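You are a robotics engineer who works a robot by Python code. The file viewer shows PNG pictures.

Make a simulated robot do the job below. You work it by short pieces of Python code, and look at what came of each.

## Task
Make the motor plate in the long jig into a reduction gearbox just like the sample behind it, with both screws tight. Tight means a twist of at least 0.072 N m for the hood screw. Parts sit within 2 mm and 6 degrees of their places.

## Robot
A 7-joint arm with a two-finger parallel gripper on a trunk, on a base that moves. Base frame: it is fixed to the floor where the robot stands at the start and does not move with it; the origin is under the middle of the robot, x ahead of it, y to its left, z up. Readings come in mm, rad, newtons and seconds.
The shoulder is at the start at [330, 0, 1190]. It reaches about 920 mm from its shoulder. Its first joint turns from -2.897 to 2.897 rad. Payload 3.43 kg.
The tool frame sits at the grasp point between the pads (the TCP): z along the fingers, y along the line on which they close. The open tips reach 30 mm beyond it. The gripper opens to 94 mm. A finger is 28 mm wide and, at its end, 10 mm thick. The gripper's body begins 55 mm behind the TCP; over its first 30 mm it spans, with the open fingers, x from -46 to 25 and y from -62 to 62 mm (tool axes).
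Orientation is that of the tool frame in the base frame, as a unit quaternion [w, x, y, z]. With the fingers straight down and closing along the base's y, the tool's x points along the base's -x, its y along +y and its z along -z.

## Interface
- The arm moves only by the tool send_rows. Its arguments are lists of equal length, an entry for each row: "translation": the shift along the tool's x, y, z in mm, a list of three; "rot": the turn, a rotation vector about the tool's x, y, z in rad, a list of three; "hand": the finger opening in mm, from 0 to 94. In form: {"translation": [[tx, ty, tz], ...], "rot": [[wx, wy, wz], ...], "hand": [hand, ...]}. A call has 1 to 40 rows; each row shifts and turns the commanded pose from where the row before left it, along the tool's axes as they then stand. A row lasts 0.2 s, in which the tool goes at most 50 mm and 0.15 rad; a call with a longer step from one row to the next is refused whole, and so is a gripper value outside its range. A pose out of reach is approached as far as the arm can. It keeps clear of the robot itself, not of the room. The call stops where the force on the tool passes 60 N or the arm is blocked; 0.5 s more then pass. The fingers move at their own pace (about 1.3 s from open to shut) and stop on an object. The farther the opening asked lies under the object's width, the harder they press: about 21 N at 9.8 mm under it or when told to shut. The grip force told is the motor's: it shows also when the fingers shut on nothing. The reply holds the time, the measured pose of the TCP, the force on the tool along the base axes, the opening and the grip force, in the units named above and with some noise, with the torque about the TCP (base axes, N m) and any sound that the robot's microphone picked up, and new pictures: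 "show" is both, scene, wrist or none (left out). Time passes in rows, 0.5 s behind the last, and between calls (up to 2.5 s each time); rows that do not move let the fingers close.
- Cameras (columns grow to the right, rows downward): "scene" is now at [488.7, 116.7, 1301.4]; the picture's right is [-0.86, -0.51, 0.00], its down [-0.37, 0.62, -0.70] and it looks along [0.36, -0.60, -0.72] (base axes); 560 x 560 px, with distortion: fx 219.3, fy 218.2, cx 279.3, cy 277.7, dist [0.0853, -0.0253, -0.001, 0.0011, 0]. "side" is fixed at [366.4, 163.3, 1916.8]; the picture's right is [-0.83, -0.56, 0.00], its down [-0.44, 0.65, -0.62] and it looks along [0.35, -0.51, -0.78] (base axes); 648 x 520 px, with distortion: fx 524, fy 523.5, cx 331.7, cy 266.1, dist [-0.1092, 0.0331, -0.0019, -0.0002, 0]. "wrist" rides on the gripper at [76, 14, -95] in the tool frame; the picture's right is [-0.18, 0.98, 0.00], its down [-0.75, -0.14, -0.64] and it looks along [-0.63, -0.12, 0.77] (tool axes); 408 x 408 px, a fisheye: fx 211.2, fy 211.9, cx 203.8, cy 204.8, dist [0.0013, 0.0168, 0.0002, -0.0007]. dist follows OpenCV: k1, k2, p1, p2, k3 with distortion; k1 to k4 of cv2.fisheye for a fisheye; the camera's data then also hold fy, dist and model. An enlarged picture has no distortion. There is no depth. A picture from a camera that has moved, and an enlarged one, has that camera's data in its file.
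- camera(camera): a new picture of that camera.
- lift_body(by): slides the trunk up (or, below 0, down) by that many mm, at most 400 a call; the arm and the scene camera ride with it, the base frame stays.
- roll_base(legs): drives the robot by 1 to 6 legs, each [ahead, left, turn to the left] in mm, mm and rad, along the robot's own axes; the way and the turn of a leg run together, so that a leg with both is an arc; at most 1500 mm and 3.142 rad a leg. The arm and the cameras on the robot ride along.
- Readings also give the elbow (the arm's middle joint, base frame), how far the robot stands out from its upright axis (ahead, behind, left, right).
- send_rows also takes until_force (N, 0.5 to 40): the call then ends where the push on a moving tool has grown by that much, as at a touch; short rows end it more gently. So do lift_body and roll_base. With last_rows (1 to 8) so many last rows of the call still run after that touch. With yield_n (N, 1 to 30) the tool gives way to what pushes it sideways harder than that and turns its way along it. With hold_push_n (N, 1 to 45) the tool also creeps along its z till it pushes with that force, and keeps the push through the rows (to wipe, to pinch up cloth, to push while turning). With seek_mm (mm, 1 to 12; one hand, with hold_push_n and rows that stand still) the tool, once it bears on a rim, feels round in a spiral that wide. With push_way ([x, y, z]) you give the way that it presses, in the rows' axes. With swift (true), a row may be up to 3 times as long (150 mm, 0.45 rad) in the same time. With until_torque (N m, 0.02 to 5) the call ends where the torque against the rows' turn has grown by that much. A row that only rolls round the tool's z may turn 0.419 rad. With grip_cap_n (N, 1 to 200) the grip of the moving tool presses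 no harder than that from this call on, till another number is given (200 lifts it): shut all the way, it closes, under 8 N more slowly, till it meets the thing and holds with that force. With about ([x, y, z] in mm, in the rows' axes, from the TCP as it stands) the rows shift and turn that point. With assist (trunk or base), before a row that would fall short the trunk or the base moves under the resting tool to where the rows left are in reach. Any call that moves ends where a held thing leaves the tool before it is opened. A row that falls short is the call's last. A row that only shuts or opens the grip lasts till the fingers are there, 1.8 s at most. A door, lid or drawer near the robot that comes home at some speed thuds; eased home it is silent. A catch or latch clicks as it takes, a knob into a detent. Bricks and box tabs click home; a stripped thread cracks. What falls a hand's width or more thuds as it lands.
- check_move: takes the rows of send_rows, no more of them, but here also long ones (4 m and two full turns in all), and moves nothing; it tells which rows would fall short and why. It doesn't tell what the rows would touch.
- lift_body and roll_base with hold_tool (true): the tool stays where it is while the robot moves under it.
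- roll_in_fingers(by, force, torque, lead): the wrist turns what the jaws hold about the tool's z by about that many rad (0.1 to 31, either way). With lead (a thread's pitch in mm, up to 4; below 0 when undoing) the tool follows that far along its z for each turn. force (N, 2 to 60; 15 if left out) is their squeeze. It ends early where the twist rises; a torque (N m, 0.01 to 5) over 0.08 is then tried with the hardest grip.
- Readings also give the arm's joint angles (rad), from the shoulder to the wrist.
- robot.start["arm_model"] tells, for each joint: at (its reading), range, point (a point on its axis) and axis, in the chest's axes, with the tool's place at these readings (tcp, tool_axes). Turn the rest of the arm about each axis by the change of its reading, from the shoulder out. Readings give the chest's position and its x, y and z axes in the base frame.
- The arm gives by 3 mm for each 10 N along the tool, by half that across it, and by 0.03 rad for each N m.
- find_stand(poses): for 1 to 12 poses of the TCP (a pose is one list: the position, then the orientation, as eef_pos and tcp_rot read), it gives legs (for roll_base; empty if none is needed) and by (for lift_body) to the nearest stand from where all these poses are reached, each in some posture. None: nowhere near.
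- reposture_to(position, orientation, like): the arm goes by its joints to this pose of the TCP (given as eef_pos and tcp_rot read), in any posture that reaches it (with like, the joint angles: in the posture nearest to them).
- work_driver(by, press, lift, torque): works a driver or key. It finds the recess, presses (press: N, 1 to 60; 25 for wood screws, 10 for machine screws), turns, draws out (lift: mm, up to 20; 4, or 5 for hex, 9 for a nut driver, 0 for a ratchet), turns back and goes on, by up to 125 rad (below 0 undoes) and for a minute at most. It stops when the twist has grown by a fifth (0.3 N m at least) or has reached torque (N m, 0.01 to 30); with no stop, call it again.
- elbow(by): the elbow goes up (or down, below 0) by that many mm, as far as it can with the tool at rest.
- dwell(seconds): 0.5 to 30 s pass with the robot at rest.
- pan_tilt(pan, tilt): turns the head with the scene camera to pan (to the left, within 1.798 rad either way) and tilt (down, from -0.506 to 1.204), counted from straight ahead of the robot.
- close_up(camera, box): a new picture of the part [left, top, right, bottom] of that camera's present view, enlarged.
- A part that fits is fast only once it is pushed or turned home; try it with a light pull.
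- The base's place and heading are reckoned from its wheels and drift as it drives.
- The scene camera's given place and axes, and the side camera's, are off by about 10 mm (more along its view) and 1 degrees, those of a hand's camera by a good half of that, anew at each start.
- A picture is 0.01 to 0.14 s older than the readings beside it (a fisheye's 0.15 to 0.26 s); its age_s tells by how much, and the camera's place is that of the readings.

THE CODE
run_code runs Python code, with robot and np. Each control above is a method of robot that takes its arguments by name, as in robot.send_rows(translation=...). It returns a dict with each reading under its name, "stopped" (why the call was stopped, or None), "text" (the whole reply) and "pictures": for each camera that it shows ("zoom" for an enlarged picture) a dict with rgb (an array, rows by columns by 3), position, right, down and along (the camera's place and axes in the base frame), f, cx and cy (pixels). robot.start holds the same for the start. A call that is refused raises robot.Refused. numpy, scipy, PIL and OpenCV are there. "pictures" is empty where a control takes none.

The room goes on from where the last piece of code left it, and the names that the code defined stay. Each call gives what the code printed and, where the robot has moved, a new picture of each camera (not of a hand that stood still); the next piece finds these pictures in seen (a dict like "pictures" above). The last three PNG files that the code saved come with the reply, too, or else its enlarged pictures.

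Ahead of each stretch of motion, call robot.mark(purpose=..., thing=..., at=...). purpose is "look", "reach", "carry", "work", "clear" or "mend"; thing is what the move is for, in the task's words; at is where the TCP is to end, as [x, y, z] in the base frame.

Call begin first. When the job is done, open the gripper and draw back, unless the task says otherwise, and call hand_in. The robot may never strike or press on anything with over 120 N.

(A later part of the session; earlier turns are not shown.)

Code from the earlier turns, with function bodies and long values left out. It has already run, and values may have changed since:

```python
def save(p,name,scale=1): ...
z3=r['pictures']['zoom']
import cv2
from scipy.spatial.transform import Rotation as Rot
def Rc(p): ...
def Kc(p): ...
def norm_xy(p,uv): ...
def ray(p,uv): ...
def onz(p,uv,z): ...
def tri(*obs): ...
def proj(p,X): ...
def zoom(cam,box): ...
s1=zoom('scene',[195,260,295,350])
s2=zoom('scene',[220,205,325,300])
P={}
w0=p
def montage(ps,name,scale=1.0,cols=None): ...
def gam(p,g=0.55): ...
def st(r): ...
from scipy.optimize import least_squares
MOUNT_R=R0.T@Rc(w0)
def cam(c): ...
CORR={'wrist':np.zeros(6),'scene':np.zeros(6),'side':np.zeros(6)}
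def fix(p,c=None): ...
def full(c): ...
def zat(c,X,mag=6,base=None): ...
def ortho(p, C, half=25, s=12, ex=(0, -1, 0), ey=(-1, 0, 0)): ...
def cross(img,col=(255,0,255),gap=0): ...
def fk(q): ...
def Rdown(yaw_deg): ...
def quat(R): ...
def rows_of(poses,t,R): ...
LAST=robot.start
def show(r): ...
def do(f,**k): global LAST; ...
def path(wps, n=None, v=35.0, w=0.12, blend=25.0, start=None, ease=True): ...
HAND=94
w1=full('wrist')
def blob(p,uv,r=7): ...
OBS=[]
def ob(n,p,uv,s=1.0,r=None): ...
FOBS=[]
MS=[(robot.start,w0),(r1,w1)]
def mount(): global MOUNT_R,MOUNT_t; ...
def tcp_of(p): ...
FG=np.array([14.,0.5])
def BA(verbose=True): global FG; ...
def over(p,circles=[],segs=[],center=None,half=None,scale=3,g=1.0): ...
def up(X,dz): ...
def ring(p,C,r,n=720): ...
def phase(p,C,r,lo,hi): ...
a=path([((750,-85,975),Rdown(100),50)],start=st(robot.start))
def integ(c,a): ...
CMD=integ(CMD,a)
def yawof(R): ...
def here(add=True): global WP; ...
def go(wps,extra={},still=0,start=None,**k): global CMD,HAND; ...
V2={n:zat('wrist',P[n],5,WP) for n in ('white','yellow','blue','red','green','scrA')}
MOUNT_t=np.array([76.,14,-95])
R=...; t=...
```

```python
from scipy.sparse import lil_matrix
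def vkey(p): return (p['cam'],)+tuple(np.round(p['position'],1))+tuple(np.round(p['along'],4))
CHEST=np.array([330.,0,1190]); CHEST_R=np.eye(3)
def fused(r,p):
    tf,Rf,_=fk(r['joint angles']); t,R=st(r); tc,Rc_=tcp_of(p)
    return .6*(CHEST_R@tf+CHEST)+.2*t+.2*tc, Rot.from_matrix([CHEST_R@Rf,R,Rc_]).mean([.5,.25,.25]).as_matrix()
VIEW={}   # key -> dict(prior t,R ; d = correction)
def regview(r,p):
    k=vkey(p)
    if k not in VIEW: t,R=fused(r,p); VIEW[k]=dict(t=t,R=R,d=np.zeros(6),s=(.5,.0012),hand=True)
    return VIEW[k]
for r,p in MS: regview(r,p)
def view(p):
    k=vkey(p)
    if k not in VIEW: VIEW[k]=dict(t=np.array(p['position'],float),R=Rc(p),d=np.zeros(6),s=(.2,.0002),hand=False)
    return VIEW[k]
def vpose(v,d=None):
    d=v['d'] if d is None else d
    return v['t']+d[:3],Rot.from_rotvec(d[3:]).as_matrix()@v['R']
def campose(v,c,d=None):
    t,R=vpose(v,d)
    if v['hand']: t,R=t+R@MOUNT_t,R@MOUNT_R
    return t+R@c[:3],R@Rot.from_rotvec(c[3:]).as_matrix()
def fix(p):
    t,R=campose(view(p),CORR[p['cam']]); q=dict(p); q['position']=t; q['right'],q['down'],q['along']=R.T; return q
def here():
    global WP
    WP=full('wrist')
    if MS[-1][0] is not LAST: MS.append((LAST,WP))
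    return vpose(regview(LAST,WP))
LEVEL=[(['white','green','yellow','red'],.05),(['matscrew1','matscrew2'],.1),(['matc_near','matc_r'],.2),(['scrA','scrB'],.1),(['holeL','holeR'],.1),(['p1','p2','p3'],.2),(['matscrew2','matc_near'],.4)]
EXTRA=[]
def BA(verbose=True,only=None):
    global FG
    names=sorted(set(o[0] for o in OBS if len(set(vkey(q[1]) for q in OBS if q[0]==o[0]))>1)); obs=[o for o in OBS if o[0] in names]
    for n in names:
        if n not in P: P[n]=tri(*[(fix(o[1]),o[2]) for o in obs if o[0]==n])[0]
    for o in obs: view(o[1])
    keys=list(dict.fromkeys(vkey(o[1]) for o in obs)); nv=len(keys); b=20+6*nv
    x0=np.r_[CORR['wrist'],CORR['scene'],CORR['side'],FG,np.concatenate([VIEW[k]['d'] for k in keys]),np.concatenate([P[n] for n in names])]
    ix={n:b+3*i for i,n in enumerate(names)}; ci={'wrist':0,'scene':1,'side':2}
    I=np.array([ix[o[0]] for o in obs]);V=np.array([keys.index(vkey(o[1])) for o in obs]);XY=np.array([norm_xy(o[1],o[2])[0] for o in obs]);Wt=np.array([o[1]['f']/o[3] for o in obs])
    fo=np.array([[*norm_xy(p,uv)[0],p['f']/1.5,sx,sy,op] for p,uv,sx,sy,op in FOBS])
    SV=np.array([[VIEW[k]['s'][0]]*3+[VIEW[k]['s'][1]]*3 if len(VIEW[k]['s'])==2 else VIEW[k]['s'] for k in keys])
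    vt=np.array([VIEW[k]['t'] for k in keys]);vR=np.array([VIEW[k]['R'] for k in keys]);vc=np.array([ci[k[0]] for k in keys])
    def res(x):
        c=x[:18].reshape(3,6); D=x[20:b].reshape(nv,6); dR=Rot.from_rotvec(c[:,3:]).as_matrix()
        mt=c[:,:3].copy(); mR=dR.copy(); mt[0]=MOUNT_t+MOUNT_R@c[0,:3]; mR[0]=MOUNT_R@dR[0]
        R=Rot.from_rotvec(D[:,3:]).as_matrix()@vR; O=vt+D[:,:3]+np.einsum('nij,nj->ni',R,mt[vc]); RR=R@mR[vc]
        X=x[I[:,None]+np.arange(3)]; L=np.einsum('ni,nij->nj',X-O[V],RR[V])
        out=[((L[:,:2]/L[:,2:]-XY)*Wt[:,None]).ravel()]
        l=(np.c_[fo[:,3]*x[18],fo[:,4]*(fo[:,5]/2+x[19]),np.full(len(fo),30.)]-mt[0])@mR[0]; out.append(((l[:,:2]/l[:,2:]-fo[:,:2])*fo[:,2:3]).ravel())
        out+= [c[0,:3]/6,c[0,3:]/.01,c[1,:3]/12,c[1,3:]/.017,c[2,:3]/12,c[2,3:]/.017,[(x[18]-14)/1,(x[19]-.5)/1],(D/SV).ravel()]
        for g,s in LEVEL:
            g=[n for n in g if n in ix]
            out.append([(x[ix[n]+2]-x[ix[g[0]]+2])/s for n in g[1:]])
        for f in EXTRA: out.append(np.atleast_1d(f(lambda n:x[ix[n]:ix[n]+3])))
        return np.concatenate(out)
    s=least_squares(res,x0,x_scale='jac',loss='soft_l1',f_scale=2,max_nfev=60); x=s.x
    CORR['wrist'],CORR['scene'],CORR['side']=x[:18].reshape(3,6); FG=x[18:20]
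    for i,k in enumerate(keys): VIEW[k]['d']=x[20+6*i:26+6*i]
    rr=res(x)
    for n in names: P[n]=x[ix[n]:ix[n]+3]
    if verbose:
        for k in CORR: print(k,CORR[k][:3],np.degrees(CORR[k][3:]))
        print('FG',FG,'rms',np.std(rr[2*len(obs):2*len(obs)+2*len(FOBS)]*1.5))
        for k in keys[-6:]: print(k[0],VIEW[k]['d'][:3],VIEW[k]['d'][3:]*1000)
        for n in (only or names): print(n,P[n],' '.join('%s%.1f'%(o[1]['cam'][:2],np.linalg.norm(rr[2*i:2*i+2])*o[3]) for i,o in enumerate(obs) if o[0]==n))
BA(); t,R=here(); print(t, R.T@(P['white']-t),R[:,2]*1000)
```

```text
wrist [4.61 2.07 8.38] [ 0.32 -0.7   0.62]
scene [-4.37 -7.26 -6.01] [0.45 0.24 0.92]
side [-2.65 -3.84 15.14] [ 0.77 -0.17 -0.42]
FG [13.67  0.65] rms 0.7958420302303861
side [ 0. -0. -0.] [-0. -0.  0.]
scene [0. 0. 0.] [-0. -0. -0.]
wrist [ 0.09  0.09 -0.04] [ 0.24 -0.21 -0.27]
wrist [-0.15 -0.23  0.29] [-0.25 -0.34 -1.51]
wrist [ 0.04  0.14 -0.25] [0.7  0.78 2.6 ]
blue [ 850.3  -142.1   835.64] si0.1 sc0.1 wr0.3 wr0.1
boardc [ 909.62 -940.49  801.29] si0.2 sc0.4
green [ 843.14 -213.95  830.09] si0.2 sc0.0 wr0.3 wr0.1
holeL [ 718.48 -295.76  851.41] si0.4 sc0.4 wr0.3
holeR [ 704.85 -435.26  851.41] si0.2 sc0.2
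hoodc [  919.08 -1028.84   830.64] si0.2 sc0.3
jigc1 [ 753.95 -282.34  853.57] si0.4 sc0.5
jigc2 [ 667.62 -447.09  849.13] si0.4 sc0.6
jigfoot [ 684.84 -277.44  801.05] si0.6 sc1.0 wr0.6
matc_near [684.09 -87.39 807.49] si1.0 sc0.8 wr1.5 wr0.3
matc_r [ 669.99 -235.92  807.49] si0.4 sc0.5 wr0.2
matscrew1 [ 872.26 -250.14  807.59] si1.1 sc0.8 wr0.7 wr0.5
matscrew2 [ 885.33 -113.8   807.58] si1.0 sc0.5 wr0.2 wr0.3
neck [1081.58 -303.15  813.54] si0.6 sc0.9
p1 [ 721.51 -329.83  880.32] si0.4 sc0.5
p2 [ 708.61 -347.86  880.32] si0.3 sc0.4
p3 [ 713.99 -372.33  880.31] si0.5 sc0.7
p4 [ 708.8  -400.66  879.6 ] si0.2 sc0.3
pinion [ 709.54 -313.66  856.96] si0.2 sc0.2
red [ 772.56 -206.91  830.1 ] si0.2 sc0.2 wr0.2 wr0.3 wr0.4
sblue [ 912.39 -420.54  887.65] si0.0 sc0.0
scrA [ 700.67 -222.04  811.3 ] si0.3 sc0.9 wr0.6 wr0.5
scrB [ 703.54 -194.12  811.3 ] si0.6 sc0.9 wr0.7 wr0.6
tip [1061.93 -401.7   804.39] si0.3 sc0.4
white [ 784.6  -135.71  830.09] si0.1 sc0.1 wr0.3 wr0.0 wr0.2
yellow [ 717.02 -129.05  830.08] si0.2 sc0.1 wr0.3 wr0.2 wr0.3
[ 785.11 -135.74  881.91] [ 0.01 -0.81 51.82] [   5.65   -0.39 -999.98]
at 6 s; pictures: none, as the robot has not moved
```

```python
def go(wps,extra={},still=0,start=None,**k):
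    global HAND
    a=path(wps,start=start or here(),**k)
    for i in range(still):
        a['translation'].append([0,0,0]);a['rot'].append([0,0,0]);a['hand'].append(a['hand'][-1])
    r=do(robot.send_rows,**a,**extra); HAND=a['hand'][-1]
    t,R=here(); print('   fused',t,'yaw %.2f'%yawof(R),'z',np.round(R[:,2]*1000),' err to goal',t-np.array(wps[-1][0]))
    return r
def grip(h,n=1,**k):
    global HAND
    HAND=h; return do(robot.send_rows,translation=[[0,0,0]]*n,rot=[[0,0,0]]*n,hand=[h]*n,**k)
def auto(n,mag=6,rmm=2.3,s=.5,name=None,X=None):
    X=P[n] if X is None else X
    p=zat('wrist',X,mag,WP); q=fix(p); uv=proj(q,X)[0]; r=rmm*p['f']/((X-q['position'])@q['along'])
    ob(name or n,p,uv,s,r); print(n,'pred',uv,'found',OBS[-1][2]); return p
r=go([((784.6,-135.7,852.5),Rdown(86.5),28)],v=8,extra=dict(until_force=5))
V3={n:auto(n) for n in ('white','yellow','blue')}
V3['g']=zat('wrist',P['green'],5,WP)
montage(list(V3.values()),'a.png',1,4)
BA(only=['white','yellow','blue','green','matscrew2','p1']); t,R=here(); print(t, R.T@(P['white']-t),R[:,2]*1000)
```

```text
t 7.5 pos [ 785.1 -135.8  853.2] yaw 86.6 z [   -4.     4. -1000.] F [-0.2, 0.2, -0.2] T [-0.01, -0.03, -0.04] open 27.8 grip 0.1 stopped None
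    joints allow a turn about the tool's z of [2.443, -3.84]
   fused [ 785.   -135.96  853.07] yaw 86.62 z [   -5.     3. -1000.]  err to goal [ 0.4  -0.26  0.57]
white pred [203.96 207.45] found [210.27 202.95]
yellow pred [226.92 212.25] found [232.29 210.17]
blue pred [181.96 221.64] found [186.54 217.49]
wrist [4.5  2.11 8.4 ] [ 0.34 -0.66  0.63]
scene [-4.05 -7.3  -6.09] [0.45 0.2  0.9 ]
side [-2.04 -4.02 14.58] [ 0.78 -0.21 -0.44]
FG [13.67  0.64] rms 0.7969277611197316
side [ 0. -0. -0.] [-0. -0.  0.]
scene [0. 0. 0.] [-0. -0. -0.]
wrist [0.08 0.09 0.02] [ 0.03 -0.28 -0.14]
wrist [-0.01 -0.2   0.2 ] [-0.21 -0.29 -1.03]
wrist [ 0.32  0.17 -0.44] [0.75 0.88 3.24]
wrist [-0.42 -0.06  0.18] [-0.04 -0.36 -0.63]
white [ 784.87 -135.73  829.73] si0.2 sc0.2 wr0.3 wr0.1 wr0.1 wr0.2
yellow [ 717.21 -129.16  829.73] si0.2 sc0.1 wr0.2 wr0.2 wr0.4 wr0.2
blue [ 850.66 -142.12  835.26] si0.1 sc0.1 wr0.2 wr0.1 wr0.0
green [ 843.53 -214.04  829.73] si0.2 sc0.1 wr0.3 wr0.1
matscrew2 [ 885.72 -113.75  807.21] si1.1 sc0.5 wr0.1 wr0.3
p1 [ 721.87 -330.12  879.96] si0.4 sc0.5
[ 784.57 -136.02  853.25] [ 0.24  0.4  23.52] [  -4.67    3.09 -999.98]
at 8 s; pictures: scene, wrist, side, a.png
```

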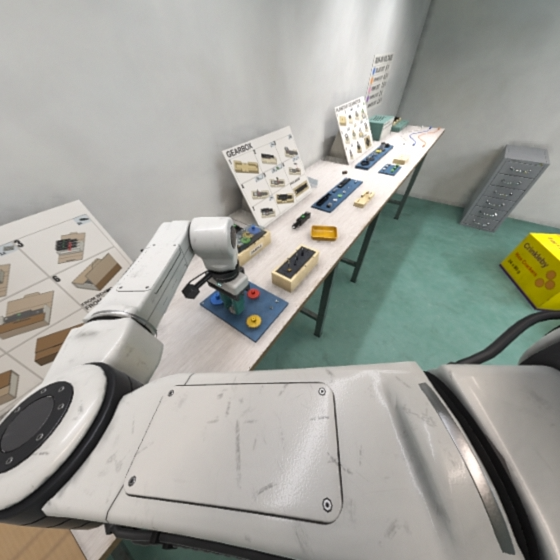

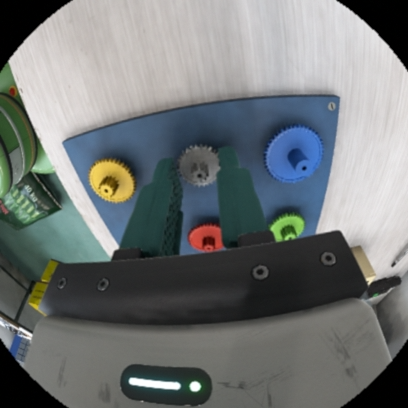

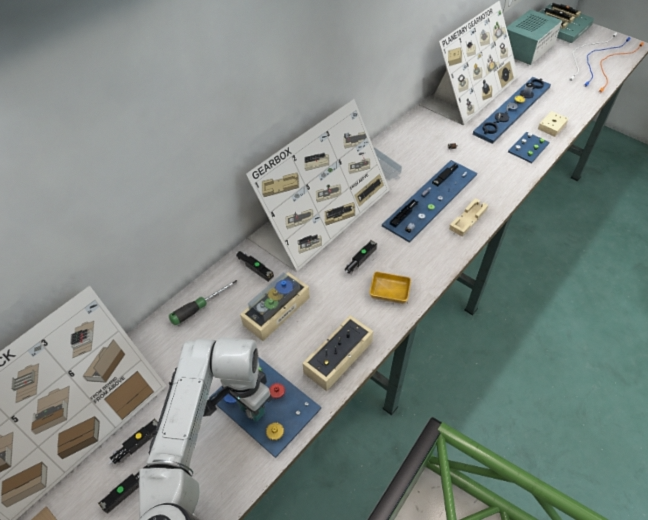

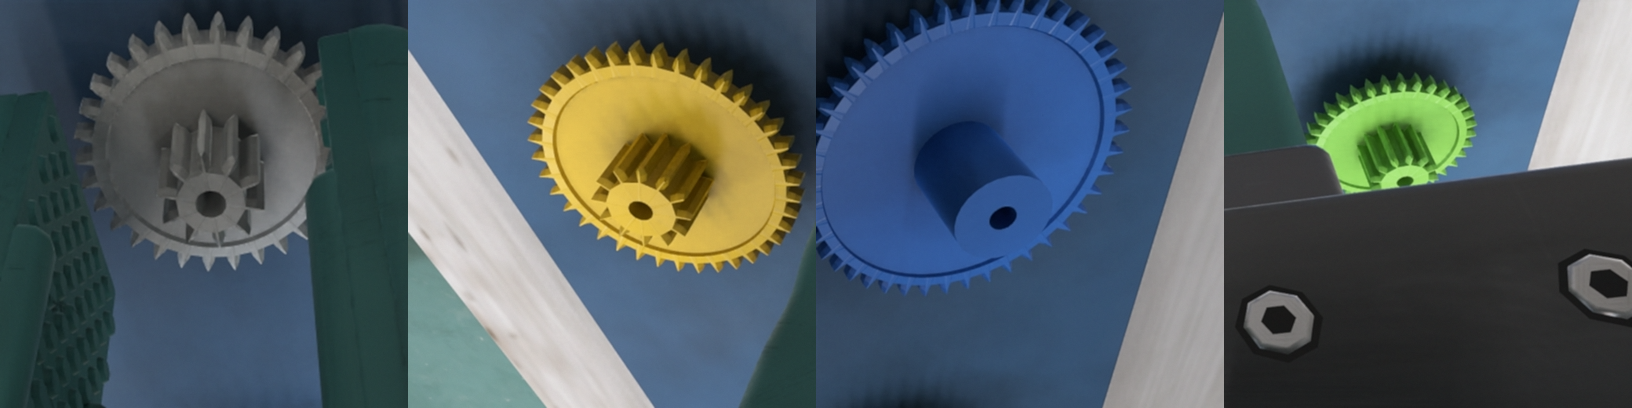

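```python
r=grip(0)
t,R=here(); print(t,R[:,2]*1000)
gw=zat('wrist',t+R@[0,0,28],6,WP)
save(over(gw,[(P['white'],1.5),(up(P['white'],-12),16)],g=.7,scale=2),'a.png')
```

```text
t 8.5 pos [ 785.3 -135.8  852.8] yaw 86.6 z [   -4.     4. -1000.] F [0.5, 0.3, -0.3] T [-0.03, 0.05, 0.01] open 10.4 grip 20.9 stopped None
    mean force [-0.36, 0.07, -0.17]
    joints allow a turn about the tool's z of [2.443, -3.84]
[ 785.35 -136.06  852.85] [  -4.62    2.37 -999.99]
at 9 s; pictures: scene, wrist, side, a.png
```

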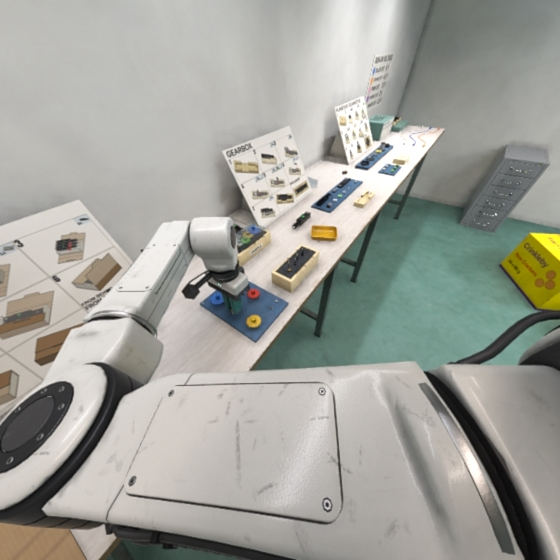

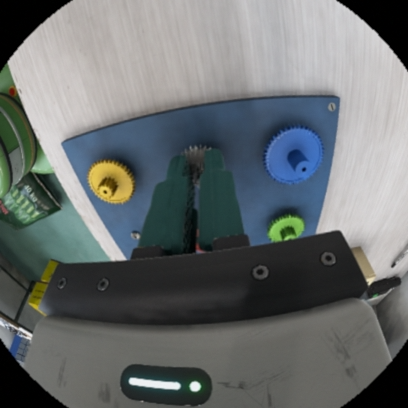

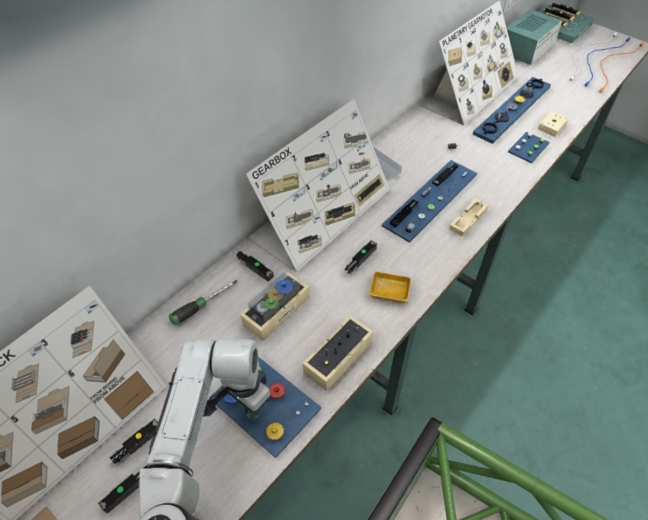

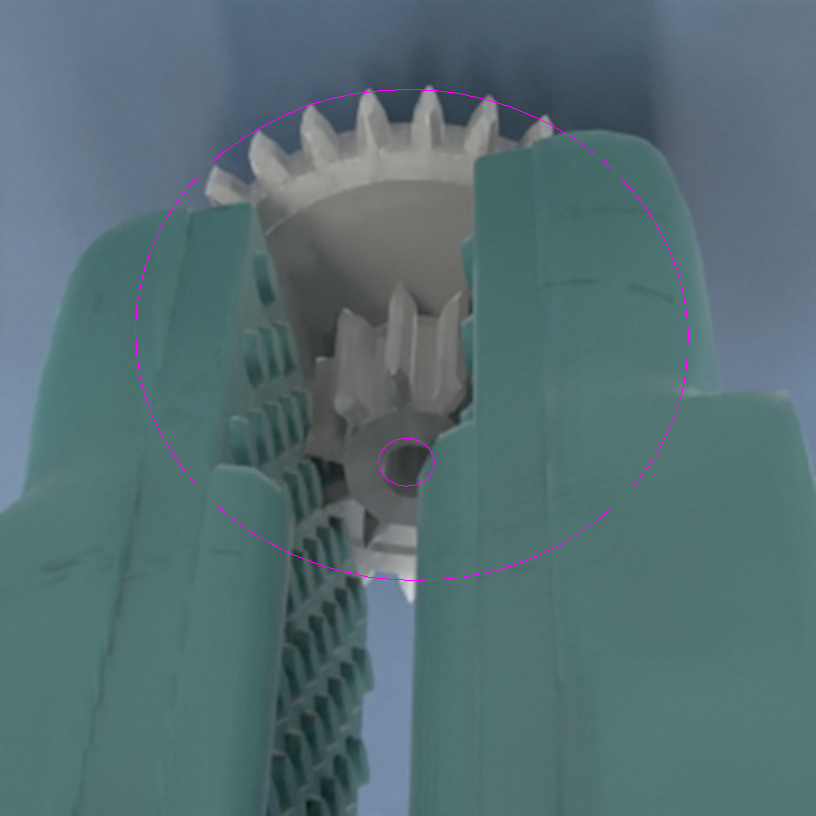

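```python
FOBS.append((gw,(np.array((253,203))+.5)/2-.5,1,-1,10.4));FOBS.append((gw,(np.array((474,157))+.5)/2-.5,1,1,10.4))
robot.mark(purpose='carry',thing='white gear',at=[721.9,-330.1,891])
t,R=here()
def chain(parts):
    # parts: list of (waypoints, kwargs); joined into one call without stopping
    s=here(); A=dict(translation=[],rot=[],hand=[])
    for wps,k in parts:
        a=path(wps,start=s,**k); s=(np.array(wps[-1][0],float),wps[-1][1])
        for key in A: A[key]+=a[key]
    return A
def send(A,goal=None,**extra):
    global HAND
    r=do(robot.send_rows,**A,**extra); HAND=A['hand'][-1]
    t,R=here(); print('   fused',t,'yaw %.2f'%yawof(R),'z',np.round(R[:,2]*1000),'' if goal is None else t-np.array(goal)); return r
goal=(721.9,-330.1,968)
A=chain([([(up(t,2),R,0)],dict(n=1,ease=False)),([(up(t,20),R,0)],dict(n=3,ease=False)),([(up(t,75),R,0),((740,-270,968),Rdown(73),0),(goal,Rdown(68),0)],dict(v=28,blend=45))])
print(len(A['hand'])); r=send(A,goal)
t,R=here()
J1={n:zat('wrist',P[n],m,WP) for n,m in (('p1',6),('holeL',5),('jigc1',4))}
J1['c2']=zat('wrist',(690,-290,851),4,WP); J1['g']=zat('wrist',t+R@[0,0,28],6,WP); J1['all']=zat('wrist',P['p2'],2.2,WP)
montage(list(J1.values()),'a.png',1.3,3)
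```

```text
17
t 12.6 pos [ 721.7 -327.8  966.3] yaw 67.8 z [   -1.    -6. -1000.] F [0.1, 0.5, 0.8] T [0.01, 0.01, 0.03] open 10.4 grip 21.2 stopped None
    joints allow a turn about the tool's z of [2.443, -3.491]
   fused [ 720.9  -329.03  966.93] yaw 67.79 z [    0.    -5. -1000.] [-1.    1.07 -1.07]
at 13 s; pictures: scene, wrist, side, a.png
```

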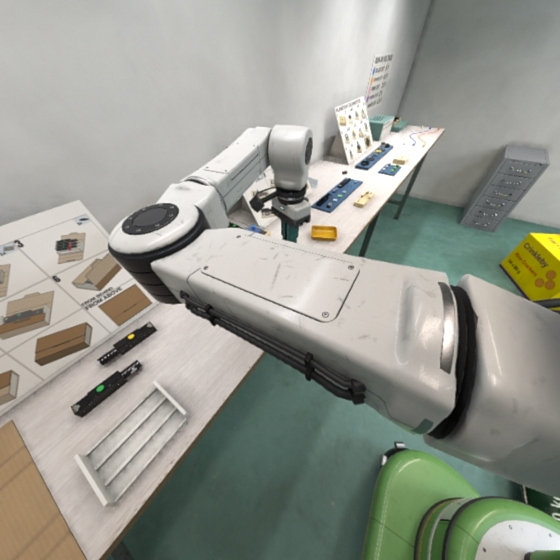

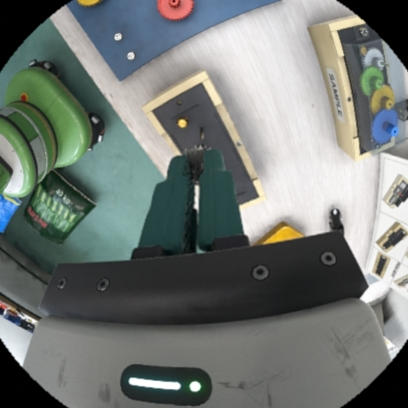

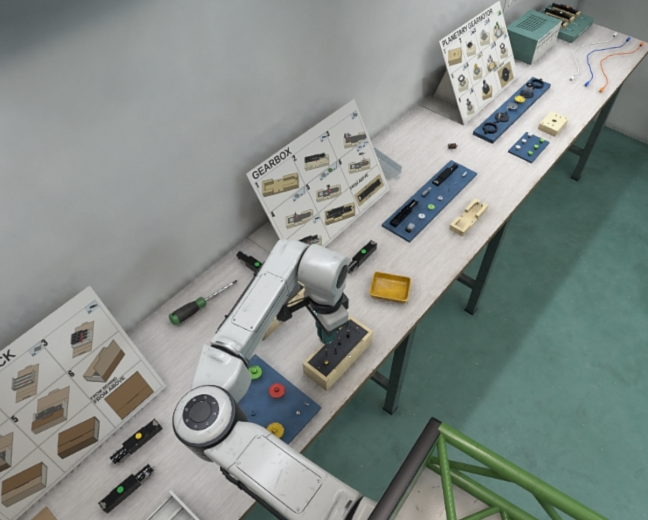

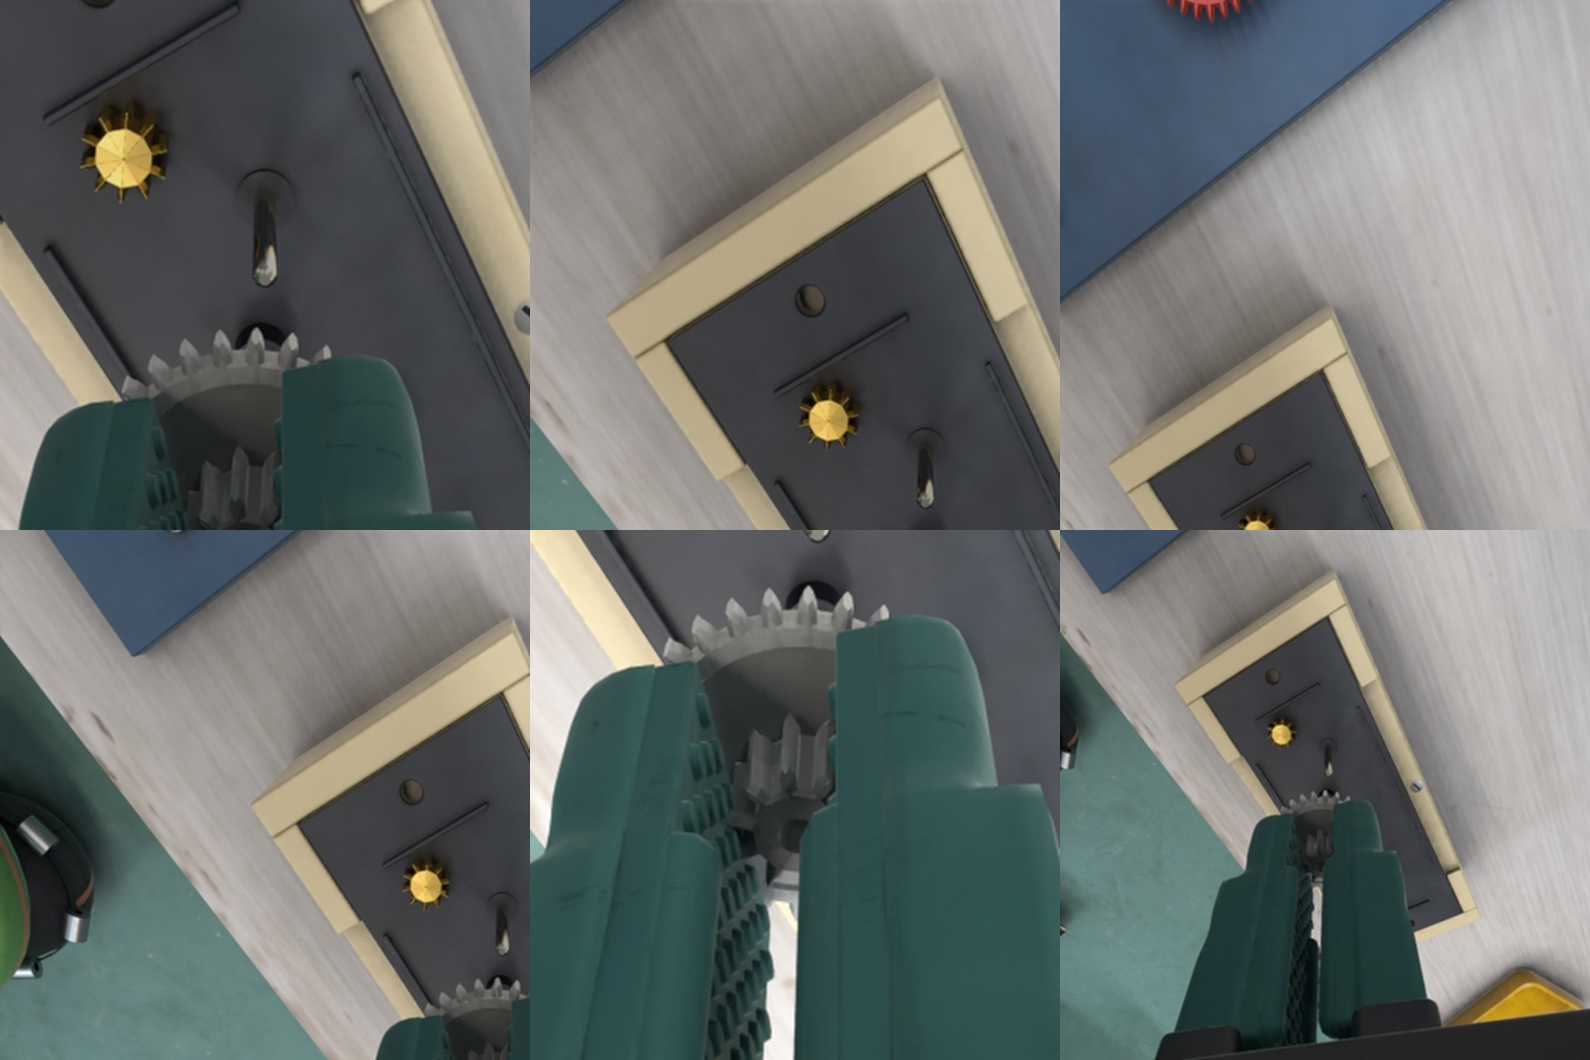

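```python
def tile(p,uv,half=20,k=7,label='',g=.8):
    M=np.array([[1/k,0,uv[0]-half],[0,1/k,uv[1]-half]]); n=2*half*k
    im=cv2.warpAffine(gam(p,g),M,(n,n),flags=cv2.INTER_CUBIC|cv2.WARP_INVERSE_MAP); c=n//2
    for a,b in (((c-60,c),(c-8,c)),((c+8,c),(c+60,c)),((c,c-60),(c,c-8)),((c,c+8),(c,c+60))): cv2.line(im,a,b,(255,0,255),1)
    cv2.putText(im,label,(3,14),cv2.FONT_HERSHEY_SIMPLEX,.5,(0,255,0),1); im[0]=0; im[:,0]=0; return im
def picks(L,name='a.png',cols=6):
    global PK
    PK=[(n,p,np.array(proj(fix(p),P[n])[0] if uv is None else uv,float)) for n,p,uv in L]; PK_cols=cols
    montage([tile(p,uv,label='%d %s'%(i,n)) for i,(n,p,uv) in enumerate(PK)],name,1,cols)
def take(i,xy=None,s=.7,cols=6):
    n,p,uv=PK[i]
    if xy is not None: uv=uv+(np.array(xy,float)-[(i%cols)*280+140,(i//cols)*280+140])/7
    OBS[:]=[o for o in OBS if not(o[0]==n and vkey(o[1])==vkey(p))]
    ob(n,p,uv,s)
m=lambda x,y,c=0,r=0,s=1.3:((x-c*530+.5)/s-.5,(y-r*530+.5)/s-.5)
J1['js']=zat('wrist',(744,-369,847),6,WP); J1['red']=zat('wrist',P['scrA'],5,WP)
picks([('holeL',J1['holeL'],m(810,300,1)),('holeL',z3,None),('holeL',s2,None),('pinion',J1['p1'],m(123,159)),('pinion',z3,None),('pinion',s2,None),
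('p1',J1['p1'],m(264,281)),('p1',z3,None),('p1',s2,None),('c1',J1['p1'],m(265,196)),('c1',z3,(254,287)),('c1',s2,(365,354)),
('plA',J1['holeL'],m(924,178,1)),('plA',z3,(157,322)),('plA',s2,(295,380)),('plB',J1['holeL'],m(668,343,1)),('plB',z3,(253,396)),('plB',s2,(377,420)),
('jsF',J1['js'],(204,204)),('jsF',z3,(261,205)),('jsF',s2,(362,310)),('scrA',J1['red'],None),('scrB',J1['red'],None),('matc_r',J1['c2'],m(136,656,0,1)),
('p2',z3,None),('p2',s2,None),('p3',z3,None),('p3',s2,None),('p4',z3,None),('p4',s2,None)])
```

```text
at 13 s; pictures: a.png
```

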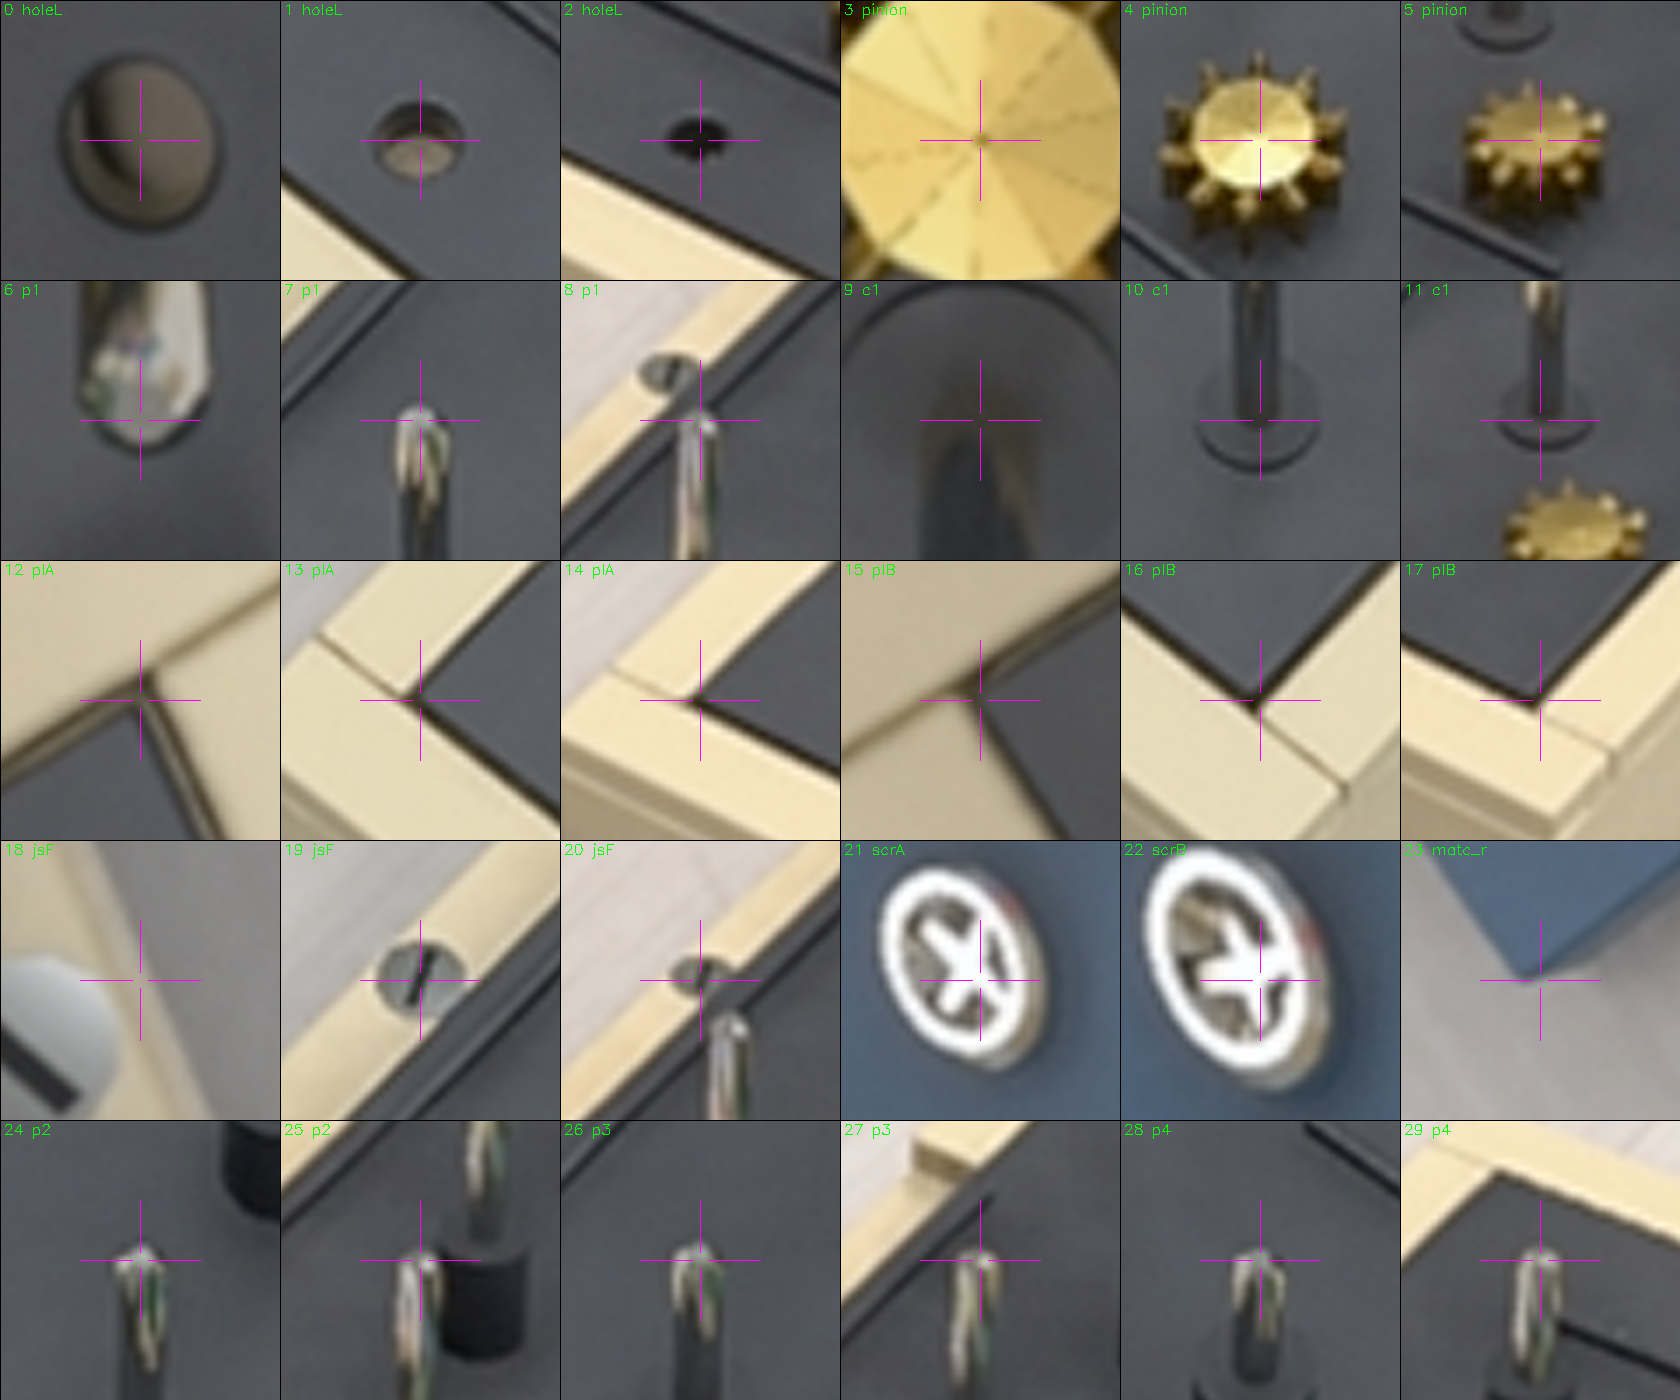

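```python
for i,xy in {0:(141,142),1:(419,140),2:(697,139),3:(982,139),4:(1254,133),5:(1535,133),6:(142,420),7:(421,418),8:(698,420),9:(981,421),10:(1258,417),11:(1546,414),12:(148,673),13:(397,698),14:(678,700),15:(950,688),16:(1256,716),17:(1536,713),19:(421,980),20:(701,977),21:(957,963),22:(1231,958),23:(1521,982),24:(140,1258),25:(420,1260),26:(696,1257),27:(977,1258),28:(1259,1260),29:(1540,1257)}.items(): take(i,xy,1.2 if i in(6,9,23) else .6)
LEVEL+=[(['plA','plB'],.1),(['p1','p4'],.3)]
EXTRA.append(lambda g:(g('p1')-g('c1'))[:2]/.05)
BA(); t,R=here(); print(t, R.T@(P['p1']-t),R[:,2]*1000)
def inhand(p,C,circles,g=.7,scale=2):
    t,R=vpose(view(p)); a=np.linspace(0,2*np.pi,73)
    return over(p,segs=[t+(np.array(C)+np.c_[r*np.cos(a),r*np.sin(a),dz+0*a])@R.T for dz,r in circles],g=g,scale=scale)
montage([inhand(J1['g'],(0.1,0,23.5),[(0,1.55),(0,3.75),(12,16),(10,13.75)]),cross(ortho(fix(J1['p1']),P['pinion'],12,34),gap=10)],'a.png')
```

```text
wrist [4.43 2.08 7.93] [ 0.3  -0.63  0.66]
scene [-3.53 -7.95 -6.1 ] [0.38 0.13 0.96]
side [-1.14 -4.51 15.24] [ 0.74 -0.26 -0.41]
FG [13.71  0.78] rms 0.8232826908682207
scene [0. 0. 0.] [-0. -0. -0.]
wrist [0.18 0.07 0.03] [ 0.02 -0.34  0.07]
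wrist [-0.07 -0.1   0.15] [-0.03 -0.15 -1.1 ]
wrist [ 0.21  0.25 -0.41] [1.01 1.   3.28]
wrist [-0.53  0.01  0.26] [-0.03 -0.29 -0.63]
wrist [ 0.13 -0.21 -0.04] [-0.47 -0.13 -0.2 ]
blue [ 850.55 -141.74  835.89] si0.2 sc0.2 wr0.2 wr0.1 wr0.0
boardc [ 911.06 -941.12  799.64] si0.2 sc0.3
c1 [ 721.92 -329.92  851.29] wr1.6 si0.3 sc0.8
green [ 843.46 -213.64  830.29] si0.2 sc0.2 wr0.3 wr0.2
holeL [ 719.15 -295.62  851.05] wr0.9 wr0.3 si0.3 sc0.2
holeR [ 705.35 -435.14  851.05] si0.1 sc0.2
hoodc [  920.6  -1029.67   828.84] si0.1 sc0.2
jigc1 [ 754.36 -282.18  853.42] si0.4 sc0.5
jigc2 [ 668.19 -447.16  848.49] si0.5 sc0.7
jigfoot [ 685.2  -277.17  801.04] si0.5 sc0.9 wr0.5
jsF [ 744.76 -368.59  846.56] si0.1 sc0.2
matc_near [684.32 -87.   808.05] si1.2 sc1.1 wr1.6 wr0.6
matc_r [ 669.88 -235.23  808.08] si0.4 sc0.9 wr0.5 wr0.7
matscrew1 [ 872.52 -249.54  808.12] si1.1 sc1.0 wr0.7 wr0.6
matscrew2 [ 885.47 -113.33  808.12] si1.0 sc0.4 wr0.2 wr0.2
neck [1082.08 -302.63  813.72] si0.7 sc0.9
p1 [ 721.92 -329.93  880.11] wr1.1 si0.2 sc0.4
p2 [ 709.07 -347.85  880.1 ] si0.1 sc0.2
p3 [ 714.73 -372.26  880.11] si0.1 sc0.1
p4 [ 709.05 -400.09  880.08] si0.1 sc0.2
pinion [ 710.36 -313.43  857.4 ] wr0.0 si0.0 sc0.1
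plA [ 748.22 -291.01  850.34] wr0.2 si0.3 sc0.3
plB [ 691.23 -285.45  850.33] wr0.2 si0.4 sc0.1
red [ 772.84 -206.62  830.3 ] si0.2 sc0.2 wr0.1 wr0.3 wr0.4
sblue [ 912.96 -420.37  887.4 ] si0.1 sc0.1
scrA [ 700.96 -221.42  811.89] si0.4 sc1.2 wr0.3 wr0.8 wr0.0
scrB [ 703.77 -193.47  811.89] si0.6 sc1.1 wr0.4 wr1.0 wr0.1
tip [1062.61 -401.28  804.27] si0.2 sc0.3
white [ 784.84 -135.37  830.29] si0.2 sc0.1 wr0.3 wr0.1 wr0.1 wr0.2
yellow [ 717.25 -128.79  830.29] si0.2 sc0.1 wr0.3 wr0.2 wr0.5 wr0.2
[ 721.03 -329.24  966.89] [ 0.11  0.88 86.78] [   0.41   -5.26 -999.99]
at 13 s; pictures: a.png
```

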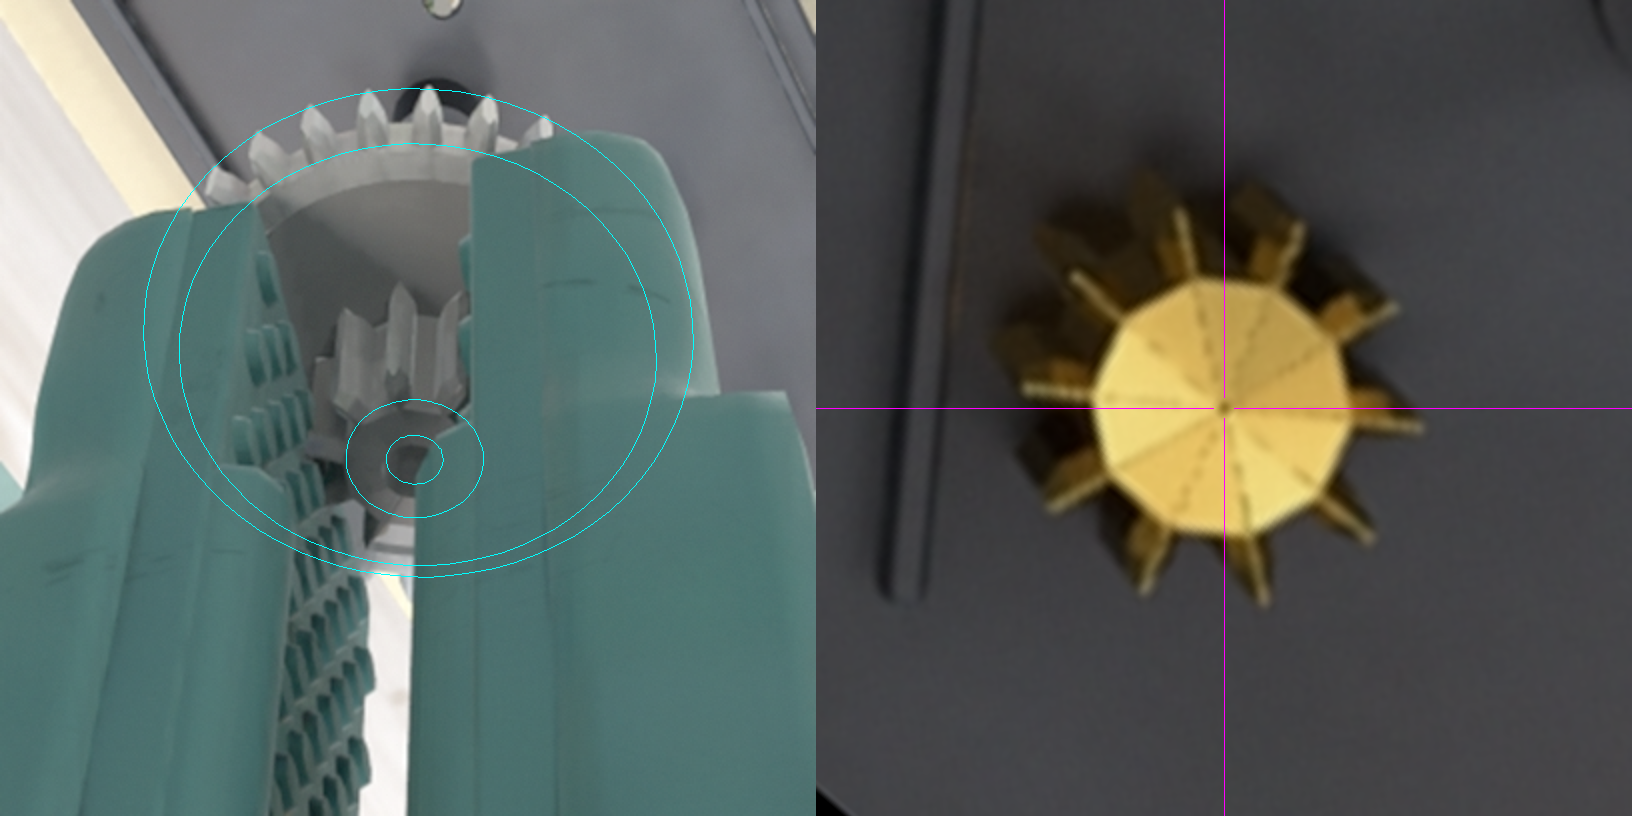

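```python
def toolpt(p,uv,z):
    t,R=vpose(view(p)); o,d=ray(fix(p),uv); o=R.T@(o-t); d=R.T@d; return o+d*(z-o[2])/d[2]
h2=lambda uv:(np.array(uv)+.5)/2-.5
C=toolpt(gw,h2((410,468)),23.5); print(C)
for uv in [(429,87),(368,90),(310,105),(489,96),(258,131)]:
    X=toolpt(gw,h2(uv),36)-C; print(np.hypot(*X[:2]),-np.degrees(np.arctan2(X[1],X[0])))
GH=np.array([-0.3,-0.2,37.])
def tcp_for(X,R,G=None): return np.array(X,float)-R@(GH if G is None else G)
Rg=Rdown(62.6); goal=tcp_for(up(P['p1'],5),Rg)
r=go([(goal,Rg,0)],v=14)
t,R=here()
J2={n:zat('wrist',P[n],m_,WP) for n,m_ in (('pinion',5),('plA',5),('plB',5))}
picks([('pinion',J2['pinion'],None),('holeL',J2['pinion'],None),('plA',J2['plA'],None),('plB',J2['plB'],None),('c1',J2['pinion'],None)])
sd=zat('side',P['p1'],6); montage([sd,J2['pinion']],'b.png',1.5)
```

```text
[-0.35 -0.36 23.5 ]
16.43708229623433 -15.084666553093324
16.392909399933824 -3.457059041627559
16.320221525686183 8.141663912372834
16.463254083170884 -26.61400198886773
16.21482462637945 19.745557007738846
t 14.3 pos [ 721.7 -329.5  920.9] yaw 62.8 z [   -2.     3. -1000.] F [-0.3, -0.1, -0.3] T [0.01, 0.02, 0.04] open 10.4 grip 20.8 stopped None
    joints allow a turn about the tool's z of [2.269, -3.665]
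   fused [ 721.95 -329.81  923.16] yaw 62.73 z [   -3.     2. -1000.]  err to goal [-0.29 -0.06  1.05]
at 14 s; pictures: scene, wrist, side, a.png, b.png
```

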